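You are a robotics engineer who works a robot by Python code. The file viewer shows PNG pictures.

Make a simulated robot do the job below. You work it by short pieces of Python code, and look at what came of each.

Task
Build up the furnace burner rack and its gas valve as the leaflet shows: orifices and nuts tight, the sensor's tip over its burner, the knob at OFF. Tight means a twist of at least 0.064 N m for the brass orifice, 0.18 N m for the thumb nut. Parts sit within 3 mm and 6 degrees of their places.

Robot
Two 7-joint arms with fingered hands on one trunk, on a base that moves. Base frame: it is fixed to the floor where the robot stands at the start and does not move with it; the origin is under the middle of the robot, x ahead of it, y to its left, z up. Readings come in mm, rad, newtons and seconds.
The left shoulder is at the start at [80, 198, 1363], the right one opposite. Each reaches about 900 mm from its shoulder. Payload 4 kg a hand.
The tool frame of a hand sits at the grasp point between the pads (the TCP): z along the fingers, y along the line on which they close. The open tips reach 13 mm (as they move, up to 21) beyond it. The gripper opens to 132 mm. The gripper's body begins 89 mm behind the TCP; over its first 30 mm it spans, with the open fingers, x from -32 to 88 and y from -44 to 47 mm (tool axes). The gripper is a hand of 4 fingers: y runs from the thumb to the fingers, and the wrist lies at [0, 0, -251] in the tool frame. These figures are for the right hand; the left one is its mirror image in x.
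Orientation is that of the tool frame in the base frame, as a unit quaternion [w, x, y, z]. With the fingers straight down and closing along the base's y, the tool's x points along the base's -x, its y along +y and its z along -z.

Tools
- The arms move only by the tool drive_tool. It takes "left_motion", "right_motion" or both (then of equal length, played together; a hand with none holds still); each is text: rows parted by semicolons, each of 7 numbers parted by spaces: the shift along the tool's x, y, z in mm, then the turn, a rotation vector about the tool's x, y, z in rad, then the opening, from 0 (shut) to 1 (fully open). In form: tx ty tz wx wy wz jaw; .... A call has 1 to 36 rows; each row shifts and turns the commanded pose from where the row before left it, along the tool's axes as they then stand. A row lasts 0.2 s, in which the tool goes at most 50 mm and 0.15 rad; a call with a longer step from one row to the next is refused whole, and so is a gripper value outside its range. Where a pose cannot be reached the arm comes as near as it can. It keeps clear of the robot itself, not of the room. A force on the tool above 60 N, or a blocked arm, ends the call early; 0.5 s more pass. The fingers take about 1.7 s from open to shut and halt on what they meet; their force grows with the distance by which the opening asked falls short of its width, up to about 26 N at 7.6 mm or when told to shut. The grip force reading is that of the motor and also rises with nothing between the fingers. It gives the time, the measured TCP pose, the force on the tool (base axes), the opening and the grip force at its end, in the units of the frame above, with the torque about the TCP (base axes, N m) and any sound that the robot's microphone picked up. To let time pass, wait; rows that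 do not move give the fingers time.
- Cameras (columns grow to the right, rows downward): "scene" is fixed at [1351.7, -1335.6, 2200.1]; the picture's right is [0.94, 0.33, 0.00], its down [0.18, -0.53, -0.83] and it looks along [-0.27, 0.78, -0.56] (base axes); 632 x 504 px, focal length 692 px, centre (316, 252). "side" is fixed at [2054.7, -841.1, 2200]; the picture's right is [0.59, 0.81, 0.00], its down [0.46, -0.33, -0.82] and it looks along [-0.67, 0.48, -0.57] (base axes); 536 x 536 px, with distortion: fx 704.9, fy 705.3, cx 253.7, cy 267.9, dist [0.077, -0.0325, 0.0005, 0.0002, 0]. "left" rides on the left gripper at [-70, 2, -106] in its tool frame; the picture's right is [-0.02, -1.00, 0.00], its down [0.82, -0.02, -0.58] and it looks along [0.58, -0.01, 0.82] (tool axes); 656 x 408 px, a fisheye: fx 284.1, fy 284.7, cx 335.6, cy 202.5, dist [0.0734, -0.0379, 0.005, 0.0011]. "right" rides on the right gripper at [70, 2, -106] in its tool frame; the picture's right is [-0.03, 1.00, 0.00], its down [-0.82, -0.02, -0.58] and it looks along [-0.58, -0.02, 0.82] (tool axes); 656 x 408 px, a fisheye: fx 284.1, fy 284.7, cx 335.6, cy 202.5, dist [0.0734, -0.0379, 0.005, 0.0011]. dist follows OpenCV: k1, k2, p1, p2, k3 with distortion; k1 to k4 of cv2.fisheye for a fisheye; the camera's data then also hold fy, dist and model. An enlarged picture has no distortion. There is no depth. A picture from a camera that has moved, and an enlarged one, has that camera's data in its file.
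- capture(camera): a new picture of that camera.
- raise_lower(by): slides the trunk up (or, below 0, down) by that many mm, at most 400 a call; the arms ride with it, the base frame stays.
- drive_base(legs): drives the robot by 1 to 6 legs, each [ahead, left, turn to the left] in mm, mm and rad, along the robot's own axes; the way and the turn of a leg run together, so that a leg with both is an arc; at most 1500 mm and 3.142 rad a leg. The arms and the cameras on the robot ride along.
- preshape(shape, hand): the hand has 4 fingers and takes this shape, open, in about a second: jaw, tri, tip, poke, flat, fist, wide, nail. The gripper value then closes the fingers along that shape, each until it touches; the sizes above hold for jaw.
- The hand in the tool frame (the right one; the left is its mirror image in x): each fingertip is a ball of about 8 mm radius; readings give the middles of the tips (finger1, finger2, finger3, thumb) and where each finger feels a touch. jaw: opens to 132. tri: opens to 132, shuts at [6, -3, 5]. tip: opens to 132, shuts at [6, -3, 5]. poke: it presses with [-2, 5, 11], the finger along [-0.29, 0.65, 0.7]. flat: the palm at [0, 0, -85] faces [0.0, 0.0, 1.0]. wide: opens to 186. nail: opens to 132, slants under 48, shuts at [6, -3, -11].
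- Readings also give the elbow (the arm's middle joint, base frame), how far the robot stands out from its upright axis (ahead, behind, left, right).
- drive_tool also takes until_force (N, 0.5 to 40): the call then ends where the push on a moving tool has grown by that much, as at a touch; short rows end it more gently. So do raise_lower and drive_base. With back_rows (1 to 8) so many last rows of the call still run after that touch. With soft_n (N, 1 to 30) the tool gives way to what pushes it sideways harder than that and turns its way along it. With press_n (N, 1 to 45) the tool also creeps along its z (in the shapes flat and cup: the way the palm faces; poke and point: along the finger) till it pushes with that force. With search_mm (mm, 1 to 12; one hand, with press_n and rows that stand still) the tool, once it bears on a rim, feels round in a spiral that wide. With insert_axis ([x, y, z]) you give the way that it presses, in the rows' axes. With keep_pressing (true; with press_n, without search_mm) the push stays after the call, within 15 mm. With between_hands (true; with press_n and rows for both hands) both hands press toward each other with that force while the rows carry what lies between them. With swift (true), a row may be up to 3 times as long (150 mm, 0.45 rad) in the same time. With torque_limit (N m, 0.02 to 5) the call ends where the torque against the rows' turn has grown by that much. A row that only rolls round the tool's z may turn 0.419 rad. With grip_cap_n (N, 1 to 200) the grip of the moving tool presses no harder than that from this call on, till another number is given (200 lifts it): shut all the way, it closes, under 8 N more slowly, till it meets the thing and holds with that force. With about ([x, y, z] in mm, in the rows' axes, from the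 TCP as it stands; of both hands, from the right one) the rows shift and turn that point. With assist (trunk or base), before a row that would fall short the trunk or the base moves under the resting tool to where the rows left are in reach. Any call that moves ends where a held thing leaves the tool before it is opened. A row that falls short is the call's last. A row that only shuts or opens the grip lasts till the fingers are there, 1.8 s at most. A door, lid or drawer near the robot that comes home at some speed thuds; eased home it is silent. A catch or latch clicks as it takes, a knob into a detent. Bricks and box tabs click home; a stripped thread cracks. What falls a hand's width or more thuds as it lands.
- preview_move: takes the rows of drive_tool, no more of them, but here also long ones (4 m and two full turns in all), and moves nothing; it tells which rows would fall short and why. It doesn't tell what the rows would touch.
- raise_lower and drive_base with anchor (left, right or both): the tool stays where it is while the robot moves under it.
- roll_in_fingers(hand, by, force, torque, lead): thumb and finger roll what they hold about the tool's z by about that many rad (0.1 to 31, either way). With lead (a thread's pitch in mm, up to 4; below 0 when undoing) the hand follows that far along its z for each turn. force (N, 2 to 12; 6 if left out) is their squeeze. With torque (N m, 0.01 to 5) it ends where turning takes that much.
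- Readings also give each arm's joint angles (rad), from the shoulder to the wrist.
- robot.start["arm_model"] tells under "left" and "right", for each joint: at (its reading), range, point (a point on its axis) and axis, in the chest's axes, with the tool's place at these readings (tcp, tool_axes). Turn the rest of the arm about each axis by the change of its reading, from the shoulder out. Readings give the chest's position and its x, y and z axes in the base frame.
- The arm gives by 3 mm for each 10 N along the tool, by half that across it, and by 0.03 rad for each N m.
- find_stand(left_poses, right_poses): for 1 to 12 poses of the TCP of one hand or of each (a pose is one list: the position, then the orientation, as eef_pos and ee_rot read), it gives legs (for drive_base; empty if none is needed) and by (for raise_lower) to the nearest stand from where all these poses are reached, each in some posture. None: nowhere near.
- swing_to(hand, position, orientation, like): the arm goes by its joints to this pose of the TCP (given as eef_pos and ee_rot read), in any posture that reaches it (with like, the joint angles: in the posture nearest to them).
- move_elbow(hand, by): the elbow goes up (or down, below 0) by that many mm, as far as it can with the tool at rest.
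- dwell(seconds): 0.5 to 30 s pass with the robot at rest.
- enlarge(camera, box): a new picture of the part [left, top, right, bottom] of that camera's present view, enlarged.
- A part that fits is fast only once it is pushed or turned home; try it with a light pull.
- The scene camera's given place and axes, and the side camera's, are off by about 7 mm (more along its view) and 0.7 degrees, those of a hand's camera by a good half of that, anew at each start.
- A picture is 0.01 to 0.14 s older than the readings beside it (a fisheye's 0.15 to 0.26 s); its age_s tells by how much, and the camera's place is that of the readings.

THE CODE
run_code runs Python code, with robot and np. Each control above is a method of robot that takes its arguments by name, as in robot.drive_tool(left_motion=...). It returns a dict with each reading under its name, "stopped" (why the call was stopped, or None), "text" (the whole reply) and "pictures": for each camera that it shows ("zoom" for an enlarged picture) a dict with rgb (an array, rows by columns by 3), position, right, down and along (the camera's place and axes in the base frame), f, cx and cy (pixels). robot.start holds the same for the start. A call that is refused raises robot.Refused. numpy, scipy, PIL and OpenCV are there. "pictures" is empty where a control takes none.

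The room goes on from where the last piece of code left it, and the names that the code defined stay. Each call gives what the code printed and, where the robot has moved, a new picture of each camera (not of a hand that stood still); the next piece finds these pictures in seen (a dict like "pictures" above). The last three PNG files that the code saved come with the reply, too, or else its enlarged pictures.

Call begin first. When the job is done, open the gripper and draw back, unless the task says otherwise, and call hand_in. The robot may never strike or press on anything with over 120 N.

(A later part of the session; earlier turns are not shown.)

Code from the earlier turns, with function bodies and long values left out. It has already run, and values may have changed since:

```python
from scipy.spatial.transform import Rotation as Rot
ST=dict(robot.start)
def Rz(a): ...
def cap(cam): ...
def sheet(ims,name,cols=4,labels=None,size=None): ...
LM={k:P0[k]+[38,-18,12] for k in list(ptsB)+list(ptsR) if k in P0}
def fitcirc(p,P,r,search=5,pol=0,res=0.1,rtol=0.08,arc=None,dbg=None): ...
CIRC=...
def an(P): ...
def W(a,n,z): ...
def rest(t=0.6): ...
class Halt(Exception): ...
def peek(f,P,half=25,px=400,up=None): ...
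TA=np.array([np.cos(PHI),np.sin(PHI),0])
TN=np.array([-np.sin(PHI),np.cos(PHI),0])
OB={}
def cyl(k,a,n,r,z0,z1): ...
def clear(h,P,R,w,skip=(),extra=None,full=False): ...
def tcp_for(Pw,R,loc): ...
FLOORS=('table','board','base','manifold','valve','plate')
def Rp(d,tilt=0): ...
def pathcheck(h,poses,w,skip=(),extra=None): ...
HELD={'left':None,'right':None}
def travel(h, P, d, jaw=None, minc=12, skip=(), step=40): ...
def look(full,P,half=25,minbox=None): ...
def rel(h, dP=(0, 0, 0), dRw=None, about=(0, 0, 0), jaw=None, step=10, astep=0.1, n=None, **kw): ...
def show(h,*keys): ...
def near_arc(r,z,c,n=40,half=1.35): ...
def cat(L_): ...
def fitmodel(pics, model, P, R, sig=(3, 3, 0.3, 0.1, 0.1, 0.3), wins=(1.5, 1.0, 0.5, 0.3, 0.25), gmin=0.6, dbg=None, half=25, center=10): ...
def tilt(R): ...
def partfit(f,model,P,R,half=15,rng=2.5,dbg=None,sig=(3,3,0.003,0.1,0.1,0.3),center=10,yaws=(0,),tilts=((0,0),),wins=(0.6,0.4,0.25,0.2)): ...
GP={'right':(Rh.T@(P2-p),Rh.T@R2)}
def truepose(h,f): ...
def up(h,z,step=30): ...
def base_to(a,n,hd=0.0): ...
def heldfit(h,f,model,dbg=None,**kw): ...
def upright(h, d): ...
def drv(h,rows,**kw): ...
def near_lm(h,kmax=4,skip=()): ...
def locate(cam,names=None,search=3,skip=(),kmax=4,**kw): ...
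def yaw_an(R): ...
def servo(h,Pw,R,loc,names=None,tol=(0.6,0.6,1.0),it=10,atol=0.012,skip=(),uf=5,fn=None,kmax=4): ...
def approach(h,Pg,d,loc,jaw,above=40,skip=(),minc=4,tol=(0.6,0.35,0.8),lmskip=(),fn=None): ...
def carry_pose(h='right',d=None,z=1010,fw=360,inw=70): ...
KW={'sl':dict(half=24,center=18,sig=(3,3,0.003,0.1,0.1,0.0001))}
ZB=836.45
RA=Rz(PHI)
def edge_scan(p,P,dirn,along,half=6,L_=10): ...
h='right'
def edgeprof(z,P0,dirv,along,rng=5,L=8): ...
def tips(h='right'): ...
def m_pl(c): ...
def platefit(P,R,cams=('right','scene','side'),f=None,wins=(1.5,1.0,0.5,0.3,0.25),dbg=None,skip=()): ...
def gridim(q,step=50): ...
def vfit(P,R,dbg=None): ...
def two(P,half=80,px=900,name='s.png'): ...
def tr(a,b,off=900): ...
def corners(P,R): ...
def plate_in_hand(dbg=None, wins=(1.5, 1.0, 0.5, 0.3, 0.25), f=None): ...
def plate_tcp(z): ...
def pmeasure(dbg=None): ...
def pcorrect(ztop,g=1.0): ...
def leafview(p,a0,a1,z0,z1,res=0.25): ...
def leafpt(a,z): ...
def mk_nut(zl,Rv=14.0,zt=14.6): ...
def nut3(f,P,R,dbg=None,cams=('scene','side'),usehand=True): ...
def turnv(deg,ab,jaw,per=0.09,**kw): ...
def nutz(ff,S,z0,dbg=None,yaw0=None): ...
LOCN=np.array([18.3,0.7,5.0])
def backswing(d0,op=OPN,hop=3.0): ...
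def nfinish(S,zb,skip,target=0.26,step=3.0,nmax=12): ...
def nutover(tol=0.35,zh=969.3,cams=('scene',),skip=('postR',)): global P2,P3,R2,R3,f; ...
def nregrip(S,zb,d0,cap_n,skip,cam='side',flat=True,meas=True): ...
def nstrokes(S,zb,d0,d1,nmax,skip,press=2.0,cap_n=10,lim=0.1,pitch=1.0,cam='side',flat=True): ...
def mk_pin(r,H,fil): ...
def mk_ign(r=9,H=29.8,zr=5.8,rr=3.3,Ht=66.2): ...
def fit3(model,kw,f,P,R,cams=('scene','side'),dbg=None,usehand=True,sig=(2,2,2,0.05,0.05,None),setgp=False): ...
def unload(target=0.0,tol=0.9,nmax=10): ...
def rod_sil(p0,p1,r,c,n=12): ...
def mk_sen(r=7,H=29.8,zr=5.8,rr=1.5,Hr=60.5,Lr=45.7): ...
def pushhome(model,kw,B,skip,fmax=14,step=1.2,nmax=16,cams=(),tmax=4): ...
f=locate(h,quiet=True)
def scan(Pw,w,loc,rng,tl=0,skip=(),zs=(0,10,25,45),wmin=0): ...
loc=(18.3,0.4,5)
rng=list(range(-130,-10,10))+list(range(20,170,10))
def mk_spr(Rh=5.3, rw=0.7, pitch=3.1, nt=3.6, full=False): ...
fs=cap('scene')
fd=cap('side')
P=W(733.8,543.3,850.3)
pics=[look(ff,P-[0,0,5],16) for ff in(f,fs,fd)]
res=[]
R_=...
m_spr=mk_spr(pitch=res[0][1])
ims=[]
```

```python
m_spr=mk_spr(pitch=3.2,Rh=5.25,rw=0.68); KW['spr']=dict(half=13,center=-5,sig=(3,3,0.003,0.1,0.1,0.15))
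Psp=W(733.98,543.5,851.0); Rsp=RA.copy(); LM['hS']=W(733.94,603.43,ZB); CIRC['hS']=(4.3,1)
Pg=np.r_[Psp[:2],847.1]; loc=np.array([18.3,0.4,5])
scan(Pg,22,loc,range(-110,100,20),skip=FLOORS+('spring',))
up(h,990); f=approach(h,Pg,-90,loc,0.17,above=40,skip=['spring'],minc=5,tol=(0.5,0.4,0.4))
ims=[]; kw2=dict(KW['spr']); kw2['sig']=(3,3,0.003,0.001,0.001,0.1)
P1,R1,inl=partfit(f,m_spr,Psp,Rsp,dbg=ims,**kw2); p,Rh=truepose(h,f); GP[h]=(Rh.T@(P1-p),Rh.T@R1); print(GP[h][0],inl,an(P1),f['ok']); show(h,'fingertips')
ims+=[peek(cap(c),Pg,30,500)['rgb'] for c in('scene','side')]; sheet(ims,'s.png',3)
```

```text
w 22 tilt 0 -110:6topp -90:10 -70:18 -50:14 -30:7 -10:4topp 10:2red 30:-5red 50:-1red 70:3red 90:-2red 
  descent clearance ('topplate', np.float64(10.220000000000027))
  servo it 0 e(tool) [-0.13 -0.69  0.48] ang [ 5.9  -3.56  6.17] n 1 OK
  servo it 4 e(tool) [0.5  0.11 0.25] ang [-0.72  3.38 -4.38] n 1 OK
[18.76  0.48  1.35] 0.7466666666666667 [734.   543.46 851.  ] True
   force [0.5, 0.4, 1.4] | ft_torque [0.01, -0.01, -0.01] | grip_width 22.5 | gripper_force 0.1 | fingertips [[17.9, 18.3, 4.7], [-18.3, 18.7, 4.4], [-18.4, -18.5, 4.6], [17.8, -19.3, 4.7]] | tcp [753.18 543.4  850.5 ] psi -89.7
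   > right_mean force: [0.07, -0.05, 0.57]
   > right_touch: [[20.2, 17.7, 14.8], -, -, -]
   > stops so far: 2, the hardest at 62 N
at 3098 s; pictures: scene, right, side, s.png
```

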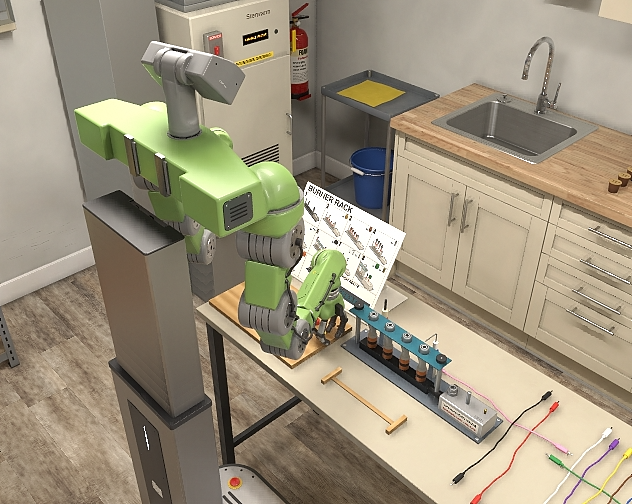

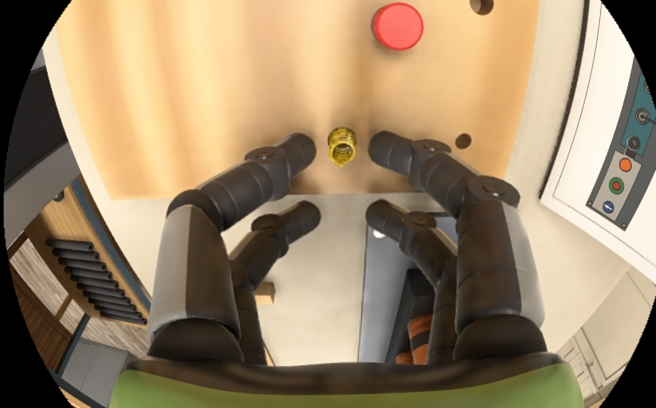

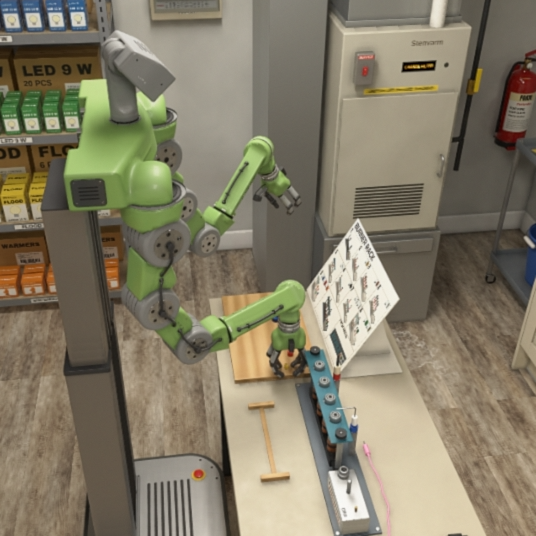

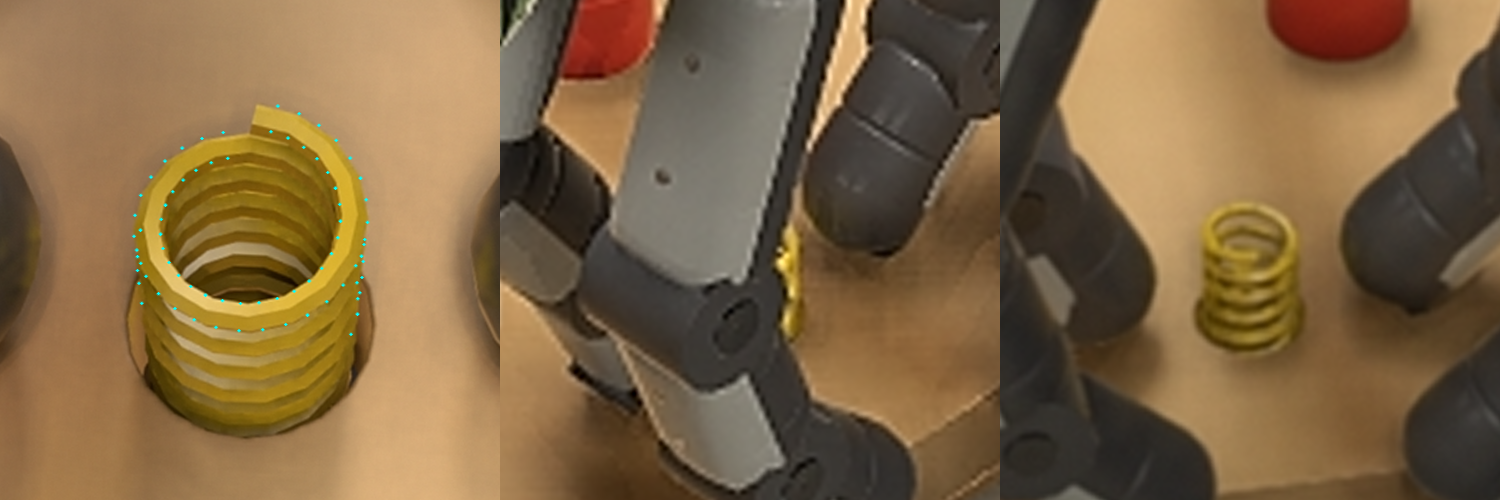

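```python
rel(h,[0,0,1.2]-0.3*TA,step=0.6); rest(); show(h)
f=locate(h,quiet=True); P1,R1,inl=partfit(f,m_spr,Psp,Rsp,**kw2); p,Rh=truepose(h,f); GP[h]=(Rh.T@(P1-p),Rh.T@R1); print(GP[h][0],inl)
JS=0.045
drv(h,[[0,0,0,0,0,0,JS]]*2,grip_cap_n=5); rest(1); show(h,'fingertips')
OB.pop('spring',None)
r=rel(h,[0,0,4],step=1,until_force=3); r=rel(h,[0,0,30],step=3,until_force=3); rest(); show(h,'fingertips')
f=locate(h,quiet=True); ims=[]; P2,R2,inl=heldfit(h,f,m_spr,ims,yaws=np.radians([-8,-4,0,4,8]),**KW['spr'])
ims+=[peek(cap(c),P2-[0,0,12],26,600)['rgb'] for c in('scene','side')]; sheet(ims,'s.png',3)
```

```text
force [0.6, -0.6, 0.0] | ft_torque [0.03, 0.01, -0.03] | grip_width 22.4 | gripper_force 0.1 | tcp [751.69 543.6  850.3 ] psi -89.7
   > right_mean force: [0.24, -0.18, -0.03]
   > stops so far: 2, the hardest at 62 N
[18.01  0.31  1.97] 0.84
   force [0.4, -0.3, 0.4] | ft_torque [0.01, -0.02, -0.01] | grip_width 9.4 | gripper_force 4.4 | fingertips [[17.2, 11.0, 5.3], [-17.7, 7.4, 3.0], [-18.3, -6.3, 3.4], [17.9, -12.4, 5.7]] | tcp [751.69 543.6  850.3 ] psi -89.7
   > right_mean force: [-0.07, 0.01, -0.01]
   > right_touch: [[17.9, 4.5, 4.9], -, -, [18.0, -7.4, 4.5]]
   > stops so far: 2, the hardest at 62 N
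   force [0.2, 0.2, 0.2] | ft_torque [-0.01, -0.04, 0.03] | grip_width 8.3 | gripper_force 5.1 | fingertips [[17.9, 12.1, 4.9], [-17.7, 7.4, 3.0], [-18.3, -6.3, 3.4], [17.9, -12.4, 5.7]] | tcp [752.73 543.38 885.2 ] psi -89.7
   > right_mean force: [-0.04, -0.34, -0.05]
   > right_touch: [[18.2, 5.5, 6.2], -, -, [17.8, -5.7, 4.4]]
   > stops so far: 2, the hardest at 62 N
  held: at [734.91 543.36 885.5 ] tilt [0.87 0.57] inl 0.60 tool [17.58  0.34  1.97]
at 3106 s; pictures: scene, right, side, s.png
```

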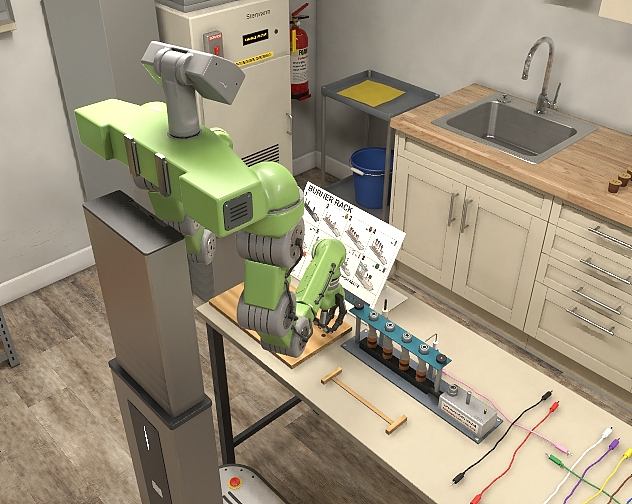

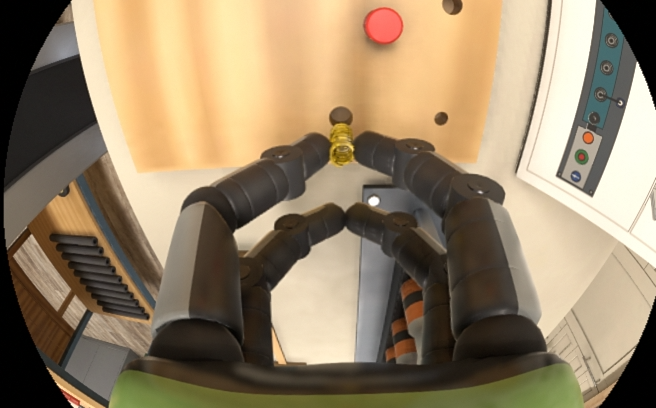

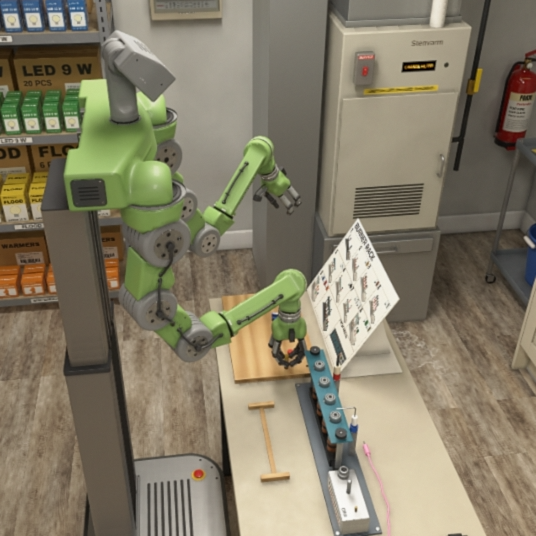

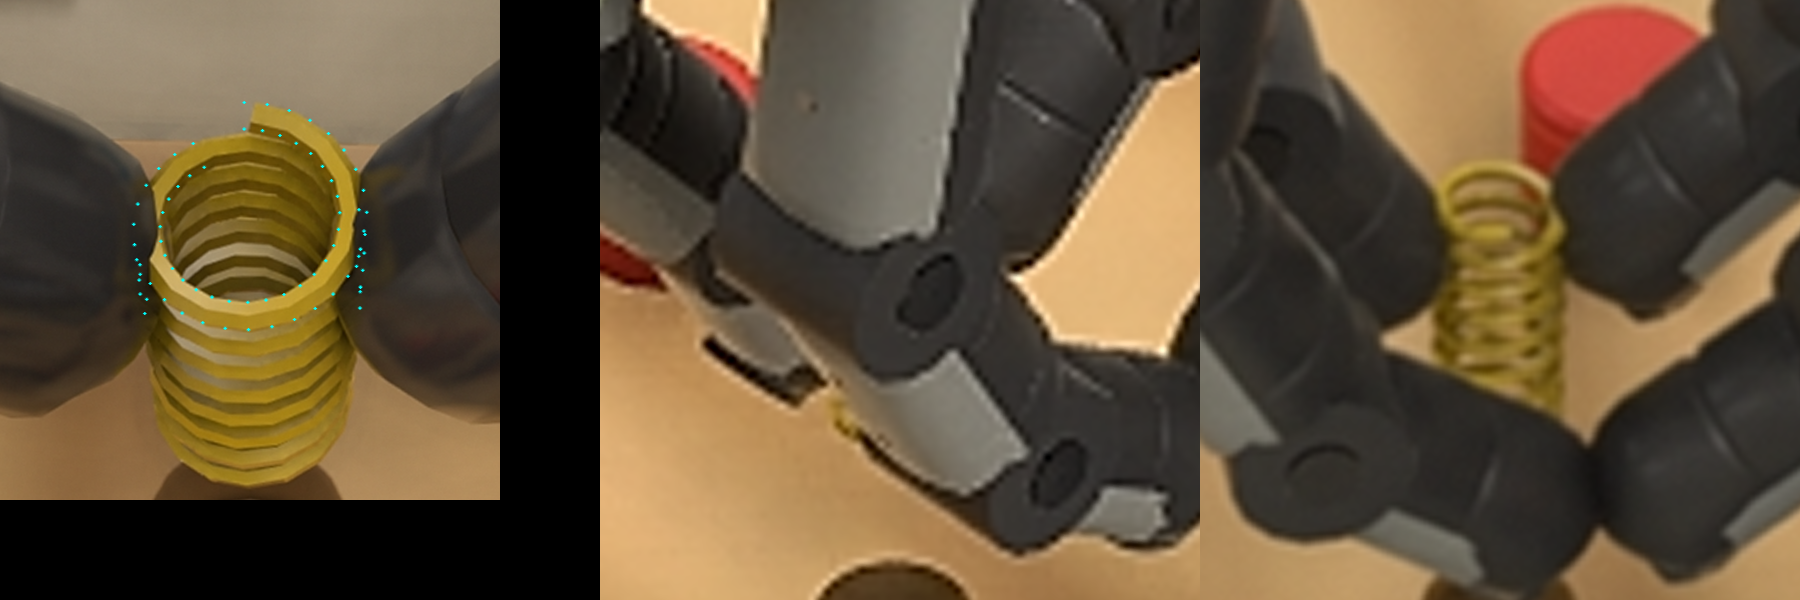

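```python
def mk_spr2(Rh=5.25,rw=0.68,pitch=3.2):
    def m(c):
        t=np.arange(0.15,8*2*np.pi,0.17); X=np.c_[Rh*np.cos(t),-Rh*np.sin(t),-pitch*t/2/np.pi]; T=np.c_[-Rh*np.sin(t),-Rh*np.cos(t),np.full(len(t),-pitch/2/np.pi)]; T/=np.linalg.norm(T,axis=1)[:,None]
        v=c-X; v/=np.linalg.norm(v,axis=1)[:,None]; s=np.cross(T,v); s/=np.linalg.norm(s,axis=1)[:,None]
        rad=np.c_[np.cos(t),-np.sin(t),0*t]; az=c[:2]/np.linalg.norm(c[:2]); near=rad[:,:2]@az; out=np.sign((s*rad).sum(1))[:,None]
        top=(t<2*np.pi-0.3)&(abs(np.cos(t))>0.45); elev=c[2]/np.linalg.norm(c); last=t>7*2*np.pi
        k1=top|((abs(near)<0.3)&(t>3*2*np.pi))|((near>0)&((elev<0.8)|last))
        return np.r_[(X+rw*s*out)[k1],(X-rw*s*out)[top]],np.r_[T[k1],T[top]]
    return m
m_spr=mk_spr2(); KW['spr']=dict(half=17,center=-11,sig=(3,3,0.003,0.1,0.1,0.15))
ims=[]; P3,R3=fit3(m_spr,KW['spr'],f,P2,Rh@GP[h][1],cams=('side',),dbg=ims,sig=(1,1,0.5,0.05,0.05),setgp=True)
P2,R2,inl=heldfit(h,f,m_spr,ims,**KW['spr'])
LM['hP']=W(733.98,543.5,ZB); z=look(cap('scene'),LM['hP'],12); o=fitcirc(z,LM['hP'],6.8,2,1,res=0.1,rtol=0.15); print(an(o['C']),o['r'],o['frac'])
sheet(ims,'s.png',3)
g=GP[h][0]; HELD[h]=np.array([[g[0],g[1],g[2]+z,6] for z in(4,10,16,21)])
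rel(h,-15*TA+[0,0,10],step=5); up(h,1030); travel(h,W(790,500,1045),-90); base_to(1050,135)
travel(h,tcp_for(W(1150.3,603.6,1020),Rp(-90),g),-90); rest(); print(ST['right_joint angles'],an(ST['right_elbow']))
f=locate(h,quiet=True); print(f['n'],near_lm(h,6))
```

```text
fit3 [734.7  543.36 885.78] [0.73 0.55] inl 0.47 tool [17.8   0.34  1.7 ]
  held: at [734.75 543.34 885.78] tilt [0.76 0.56] inl 0.78 tool [17.74  0.33  1.7 ]
[734.04 543.44 836.45] 6.661386971564845 0.8194444444444444
  base [1050.73  131.05    0.  ] -0.002 None
[-0.204, -0.326, 1.258, 1.03, 2.112, 2.56, 2.316] [1224.81  311.68 1192.  ]
1 ['reg']
at 3114 s; pictures: scene, right, left, side, s.png
```

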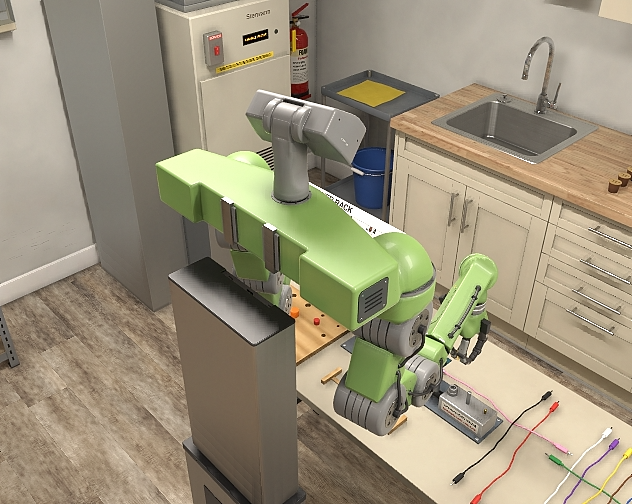

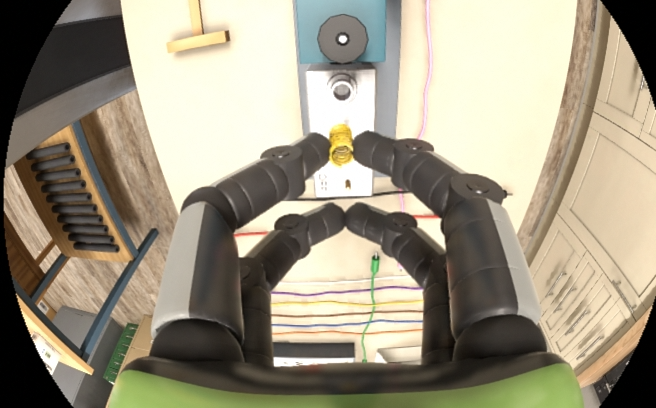

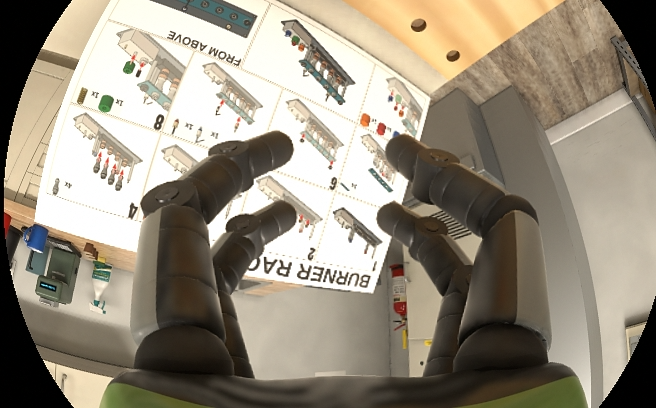

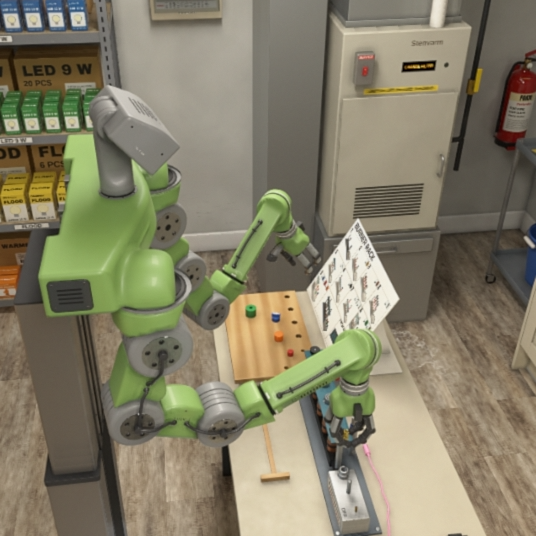

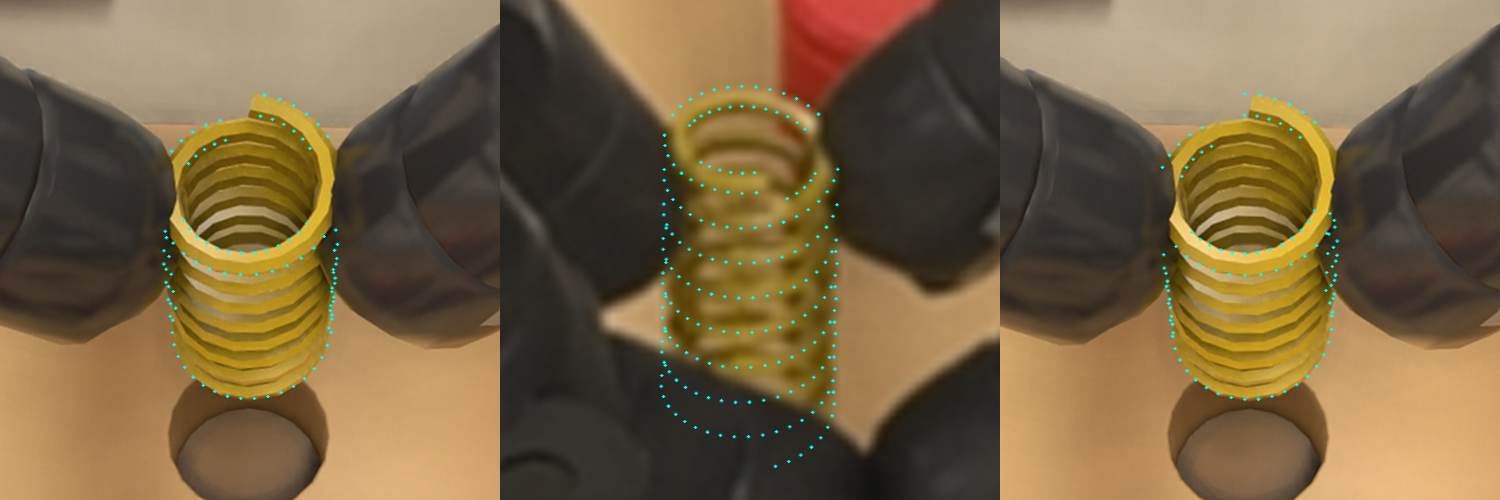

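```python
CIRC['postR']=CIRC_OLD['postR']; CIRC['hP']=(6.75,1)
T0=LM['reg'].copy(); R=upright(h,-90); g=GP[h][0]
gb=g+GP[h][1]@np.array([0,0,-26.3])   # spring's lower end in the tool frame
c=pathcheck(h,[(tcp_for(np.r_[T0[:2],z],R,gb),R) for z in np.arange(884,990,4)],0,('valve','reg')); print(c)
f=servo(h,np.r_[T0[:2],985],R,gb,tol=(1,1,3)); print(f['n'])
r=rel(h,[0,0,-55],step=6,until_force=2.5)
if r['stopped']: raise Halt('touch')
f=servo(h,np.r_[T0[:2],930],R,gb,tol=(0.5,0.5,1.5)); print(f['n'],near_lm(h,6))
r=rel(h,[0,0,-29],step=4,until_force=2)
if r['stopped']: raise Halt('touch')
f=servo(h,np.r_[T0[:2],900.5],R,gb,tol=(0.4,0.4,1),skip=('reg',)); print(f['n'])
def m_tow(c):
    return cat([near_arc(9.7,-0.5,c,30,1.75),near_arc(7.1,-0.1,c,24,1.5),near_arc(13.45,-10.2,c,36,1.9)])
ims=[]; P2,R2,inl=heldfit(h,f,m_spr,ims,**KW['spr'])
Pt,Rt_,inl=partfit(f,m_tow,T0,np.eye(3),half=17,rng=1.5,dbg=ims,sig=(3,3,0.003,0.001,0.001,0.0001),center=0); print('tower seen at',an(Pt-T0),inl,'spring end - tower',an(P2-26.3*R2[:,2]-Pt))
P3,R3=fit3(m_spr,KW['spr'],f,P2,R2,cams=('side','scene'),dbg=ims,usehand=False,sig=(1,1,0.5,0.02,0.02)); print(an(P3-26.3*R3[:,2]-T0))
sheet(ims,'s.png',4,size=480)
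```

```text
('stem', np.float64(1.3372147347743173))
  servo it 2 e(tool) [-0.45 -0.08  0.99] ang [-4.42 -5.39  2.52] n 2 OK
2
  servo it 0 e(tool) [0.23 0.27 0.94] ang [-1.59 -3.62 -5.08] n 2 OK
2 ['postR', 'reg', 'boltFR']
  servo it 1 e(tool) [-0.14 -0.09 -0.02] ang [-0.39 -2.24 -3.79] n 1 OK
1
  held: at [1150.5   603.14  926.78] tilt [ 0.14 -0.29] inl 0.73 tool [17.49 -0.18  1.7 ]
tower seen at [ 0.33  0.14 -0.  ] 0.6777777777777778 spring end - tower [-0.22 -0.44  4.28]
  fit3 [1148.82  603.47  925.47] [-3.25 -0.59] inl 0.39 tool [19.19  0.14  2.98]
[-0.02  0.17  3.02]
at 3125 s; pictures: scene, right, side, s.png
```

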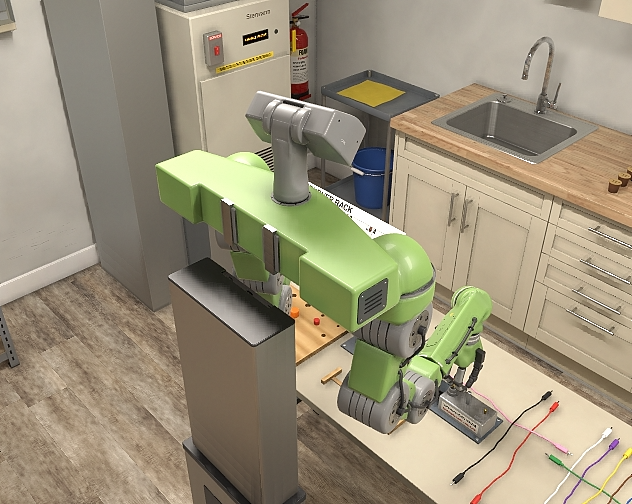

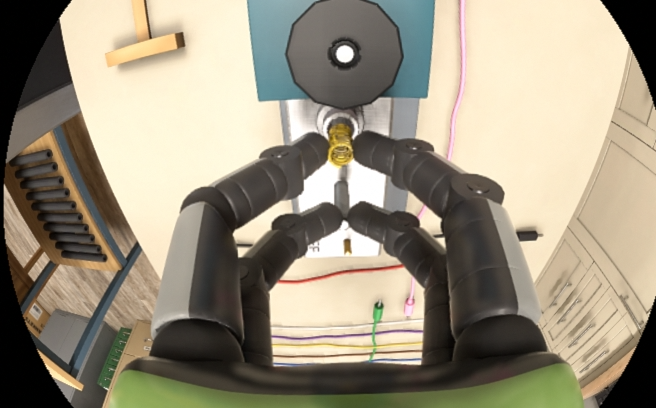

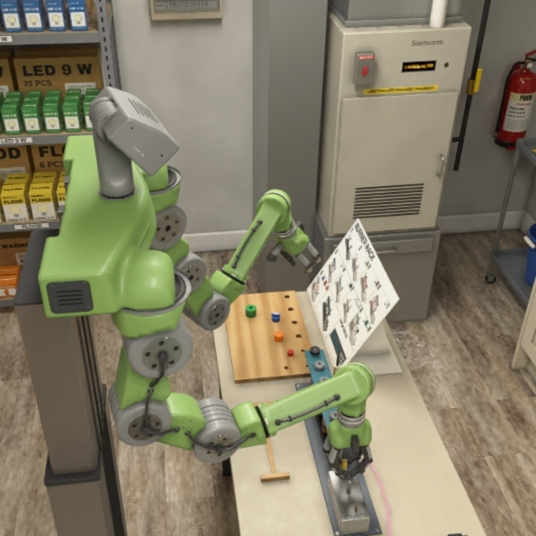

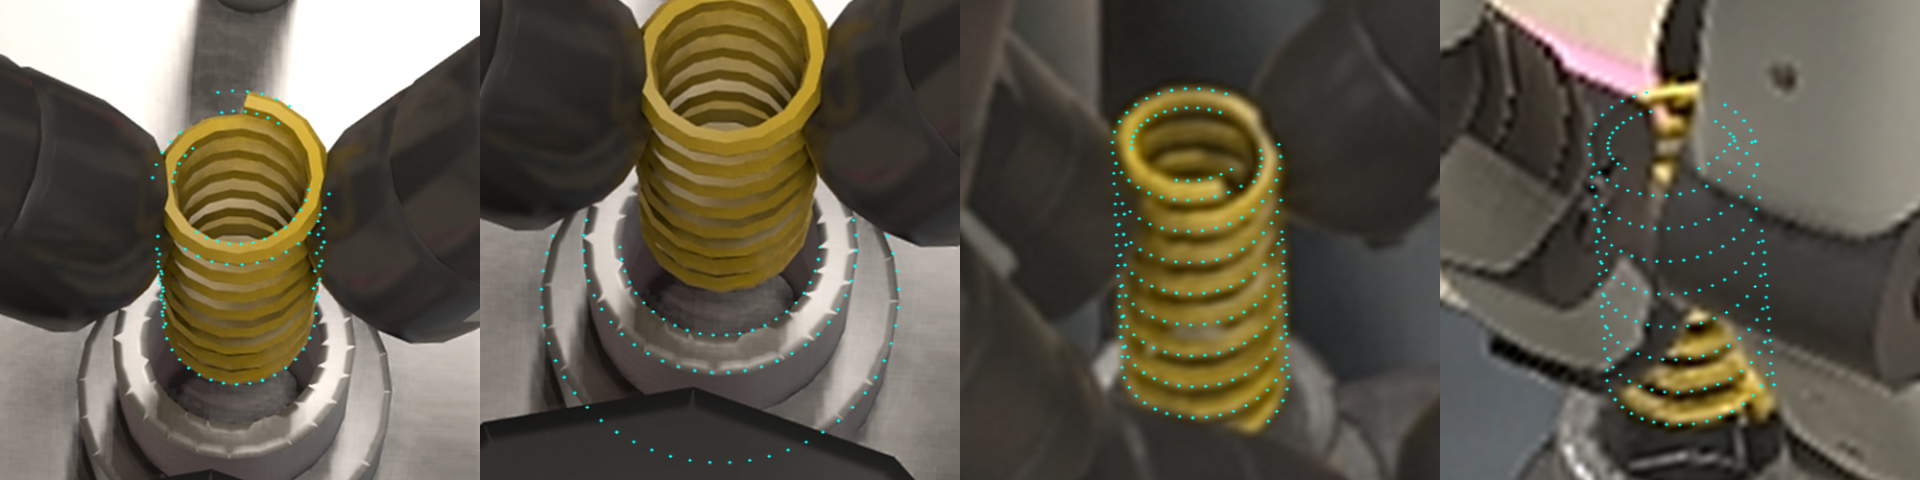

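```python
rel(h,0.25*TN-0.2*TA+[0,0,-1],step=1); r=rel(h,[0,0,-16.5],step=0.9,until_force=1.6); rest(); show(h,'fingertips')
f=locate(h,quiet=True,skip=('reg',)); ims=[]; P2,R2,inl=heldfit(h,f,m_spr,ims,**KW['spr'])
ims+=[peek(cap(c),T0+[0,0,8],30,500)['rgb'] for c in('scene','side')]; sheet(ims,'s.png',3)
```

```text
force [1.3, 0.7, -0.3] | ft_torque [0.0, 0.02, 0.01] | grip_width 8.3 | gripper_force 3.4 | fingertips [[17.9, 12.1, 4.9], [-17.9, 10.0, 3.0], [-18.8, -8.5, 4.9], [18.1, -13.0, 5.1]] | tcp [1168.19  603.57  909.4 ] psi -89.8
   > right_mean force: [0.33, -0.09, 0.12]
   > right_touch: [[17.6, 6.3, 5.9], -, -, [17.0, -6.6, 4.8]]
   > stops so far: 2, the hardest at 62 N
  held: at [1151.11  602.72  907.92] tilt [-0.   -0.51] inl 0.50 tool [17.41 -0.14  1.7 ]
at 3130 s; pictures: scene, right, side, s.png
```

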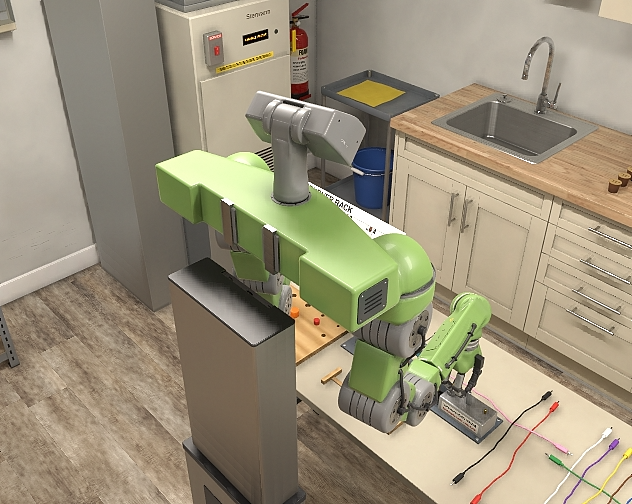

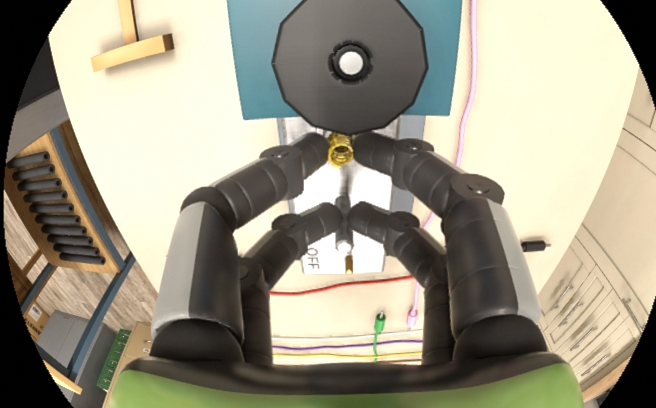

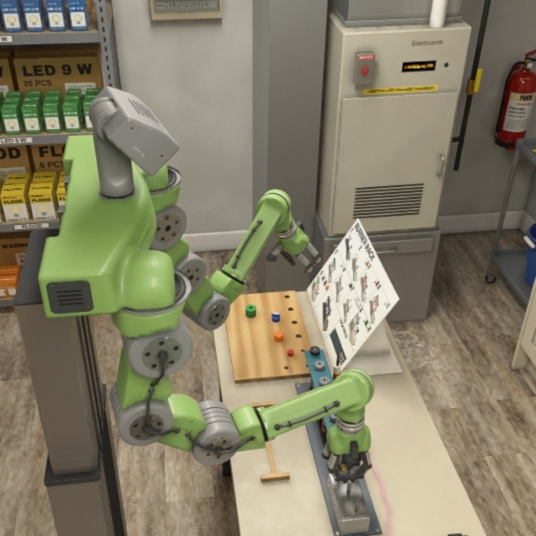

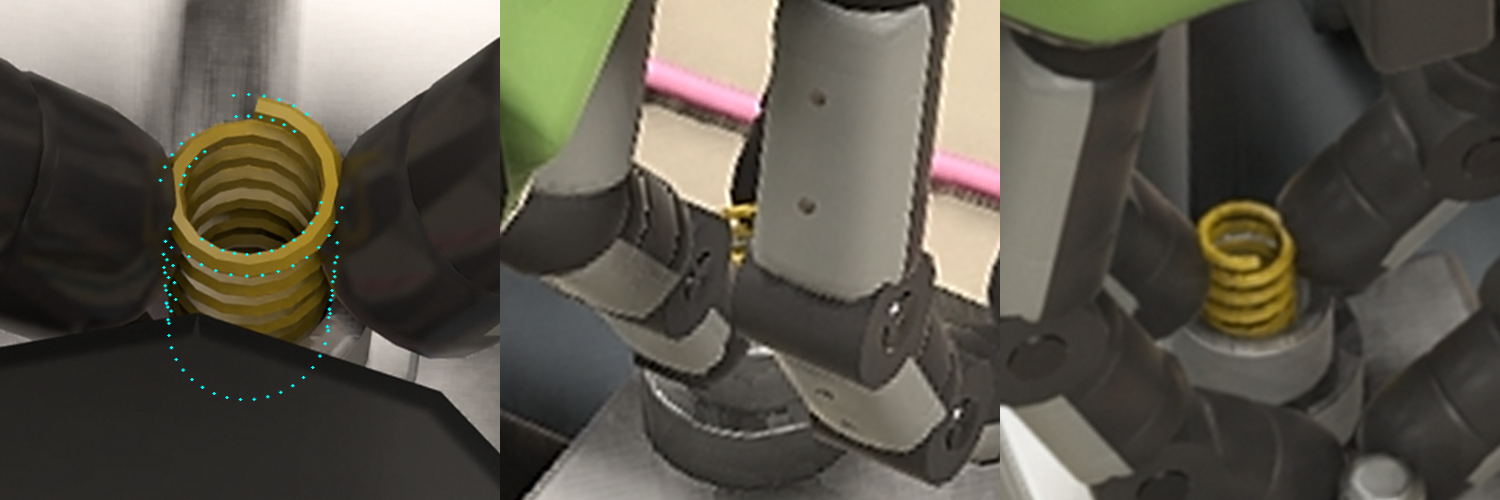

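```python
drv(h,[[0,0,0,0,0,0,0.17]]*2); rest(1); HELD[h]=None; show(h,'fingertips')
r=rel(h,[0,0,30],step=2,until_force=2)
if r['stopped']: raise Halt('touch')
r=rel(h,[0,0,50],step=6,until_force=3); rest()
f=locate(h,quiet=True,skip=('reg',)); ims=[]
m_top=mk_spr(pitch=3.2,Rh=5.25,rw=0.68,nt=2.2); pics=[look(ff,T0+[0,0,4],18) for ff in(f,cap('scene'),cap('side'))]; res=[]
for z0 in np.arange(901,909,1.0):
    P_,R_,inl=fitmodel(pics,m_top,np.r_[T0[:2],z0],RA,sig=(1,1,1,0.03,0.03,0.1),wins=(0.6,0.4,0.3),center=-3); res.append((round(inl,2),z0,an(P_),tilt(R_)))
res.sort(key=lambda t:-t[0]); print(res[:3])
fitmodel(pics,m_top,np.r_[T0[:2],res[0][1]],RA,sig=(1,1,1,0.03,0.03,0.1),wins=(0.6,0.4,0.3),center=-8,half=20,dbg=ims); sheet(ims,'s.png',3)
```

```text
force [0.1, -0.3, 0.1] | ft_torque [0.0, 0.01, -0.03] | grip_width 22.6 | gripper_force 0.2 | fingertips [[18.0, 20.4, 4.5], [-17.9, 18.3, 4.9], [-17.8, -19.8, 5.4], [18.1, -20.0, 4.7]] | tcp [1168.19  603.57  909.4 ] psi -89.8
   > right_mean force: [-0.02, -0.07, -0.02]
   > stops so far: 2, the hardest at 62 N
[(np.float64(0.75), np.float64(904.0), array([1150.39,  604.01,  903.95]), array([-0.93,  1.07])), (np.float64(0.74), np.float64(905.0), array([1150.4 ,  604.  ,  903.97]), array([-0.89,  0.85])), (np.float64(0.59), np.float64(903.0), array([1150.66,  603.81,  903.27]), array([ 5.4 , -4.54]))]
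at 3139 s; pictures: scene, right, side, s.png
```

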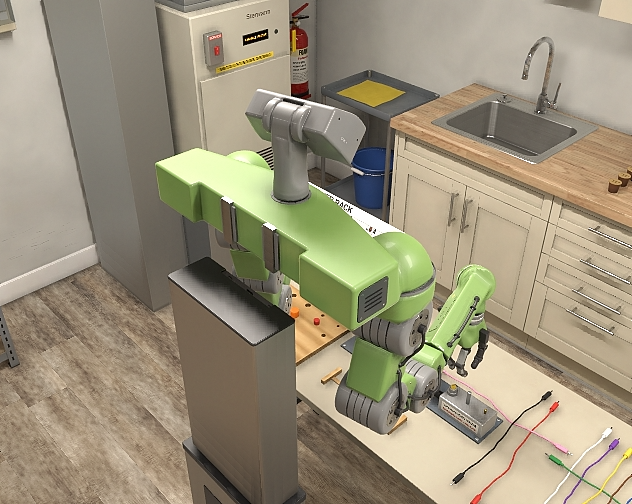

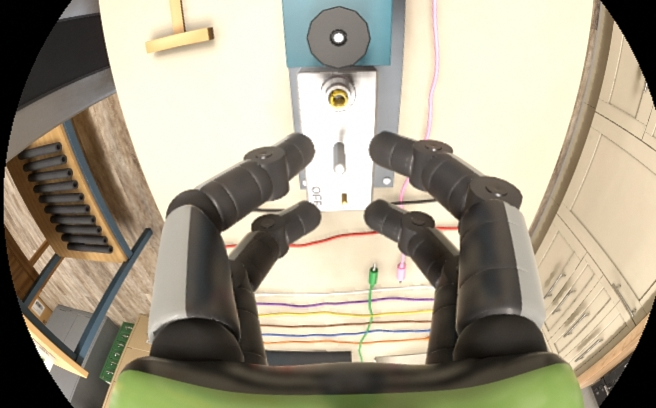

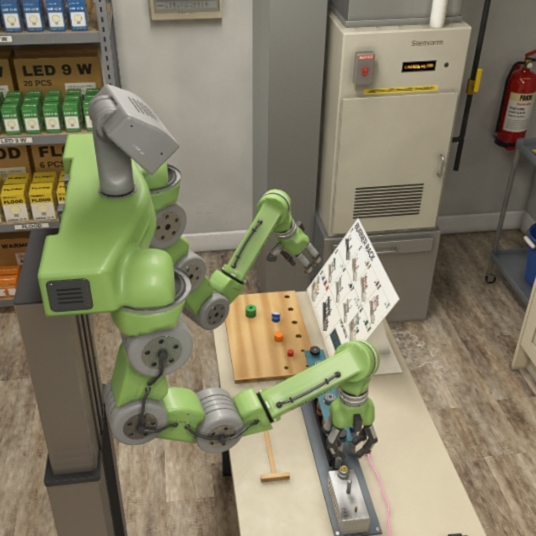

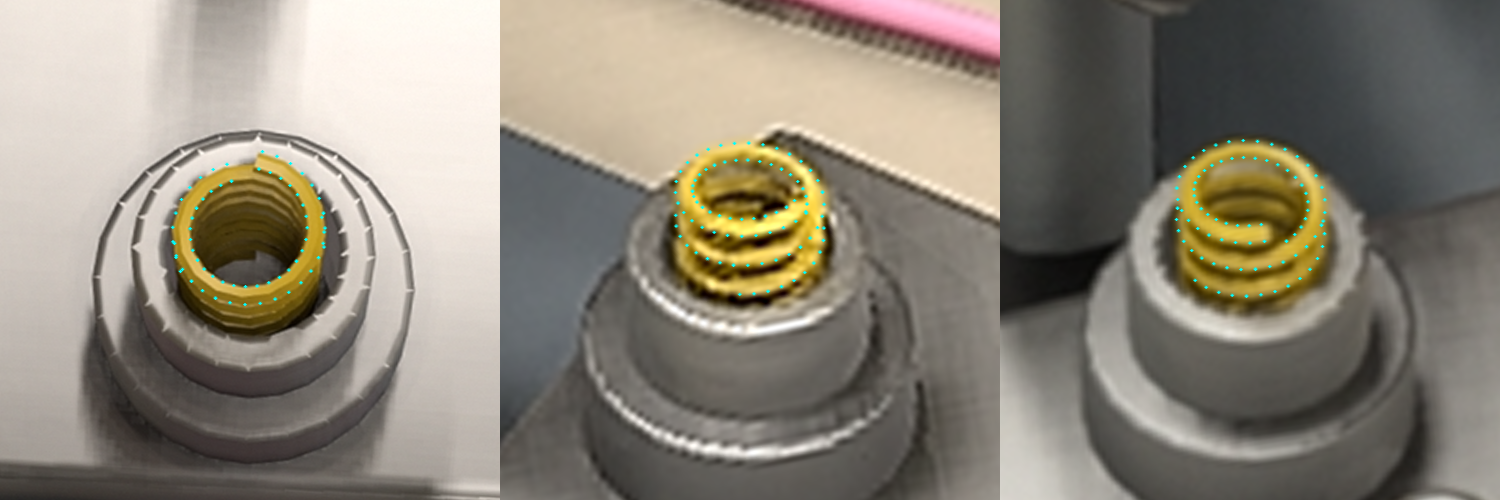

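```python
CIRC_OLD['reg']=CIRC.pop('reg'); cyl('reg',1150.4,603.9,6.2,880,904.8)
ims=[];lab=[]
for k,P,r_ in(('towB',W(1150.33,603.57,886.1),13.4),('stemT',W(1198.3,603.7,916.4),2.9),('shaftT',W(1248.2,607.7,890.6),1.6)):
    rays=[]
    for c,ff in(('right',f),('scene',cap('scene')),('side',cap('side'))):
        z=look(ff,P,r_+5); dd=[]; o=fitcirc(z,P,r_,1.2,0,res=0.05,rtol=0.15 if r_<5 else 0.03,dbg=dd)
        if o is not None: print(k,c,an(o['C']),'r %.2f frac %.2f rms %.2f sc %.1f'%(o['r'],o['frac'],o['rms'],o['sc'])); ims.append(dd[0]); lab.append(k+c)
sheet(ims,'s.png',3,lab,size=300)
OB['coil']=[]; print('coil'); scan(W(1198.3,603.7,898.6),42,(18.3,0.4,5),range(-130,170,10),skip=('stem','valve')); OB.pop('coil')
travel(h,W(1165,560,1045),-20); travel(h,carry_pose(z=1045),20); base_to(720,65); base_to(500,65)
travel(h,tcp_for(W(482.2,475.2,950),Rp(20),LOCN),20,jaw=0.34); rest(); f=locate(h,quiet=True); print(f['n'],near_lm(h,6))
ims=[]
for P,hf in((W(482.2,475.2,850),26),(W(517.8,548.4,848),22)):
    for ff in(f,cap('scene'),cap('side')):
        q=peek(ff,P,hf,600); ims.append(q['rgb'] if q else np.zeros((600,600,3),np.uint8))
sheet(ims,'r.png',3)
```

```text
towB right [1150.41  603.53  886.1 ] r 13.29 frac 0.78 rms 0.07 sc 2.9
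towB scene [1150.79  603.48  886.1 ] r 13.23 frac 0.67 rms 0.08 sc 2.3
towB side [1151.03  603.48  886.1 ] r 12.88 frac 0.67 rms 0.13 sc 1.9
stemT right [1198.23  603.52  916.4 ] r 2.95 frac 1.00 rms 0.02 sc 3.1
stemT scene [1198.51  604.24  916.4 ] r 3.19 frac 0.71 rms 0.08 sc 2.3
stemT side [1198.29  603.35  916.4 ] r 3.18 frac 0.79 rms 0.06 sc 2.3
shaftT right [1247.82  607.48  890.6 ] r 1.59 frac 1.00 rms 0.04 sc 4.2
shaftT scene [1248.48  607.97  890.6 ] r 1.67 frac 0.88 rms 0.06 sc 3.0
shaftT side [1248.04  607.51  890.6 ] r 1.93 frac 0.79 rms 0.12 sc 2.4
coil
w 42 tilt 0 -130:1shaf -120:0shaf -110:4shaf -100:5shaf -90:6shaf -80:6shaf -70:5shaf -60:4shaf -50:0shaf -40:1shaf -30:6shaf -20:3reg -10:-2reg 0:-4reg 10:-2reg 20:3reg 30:-2reg 40:-9reg 50:-12reg 60:-7reg 70:-2reg 80:5reg 90:13 100:6reg 110:-2reg 120:-7reg 130:-13reg 140:-7reg 150:-0reg 160:5reg 
  base [719.35  60.5    0.  ] -0.004 None
  base [500.77  63.31   0.  ] 0.004 None
4 ['green', 'h2', 'h1', 'hI', 'hP', 'hS']
at 3150 s; pictures: scene, right, left, side, s.png, r.png
```

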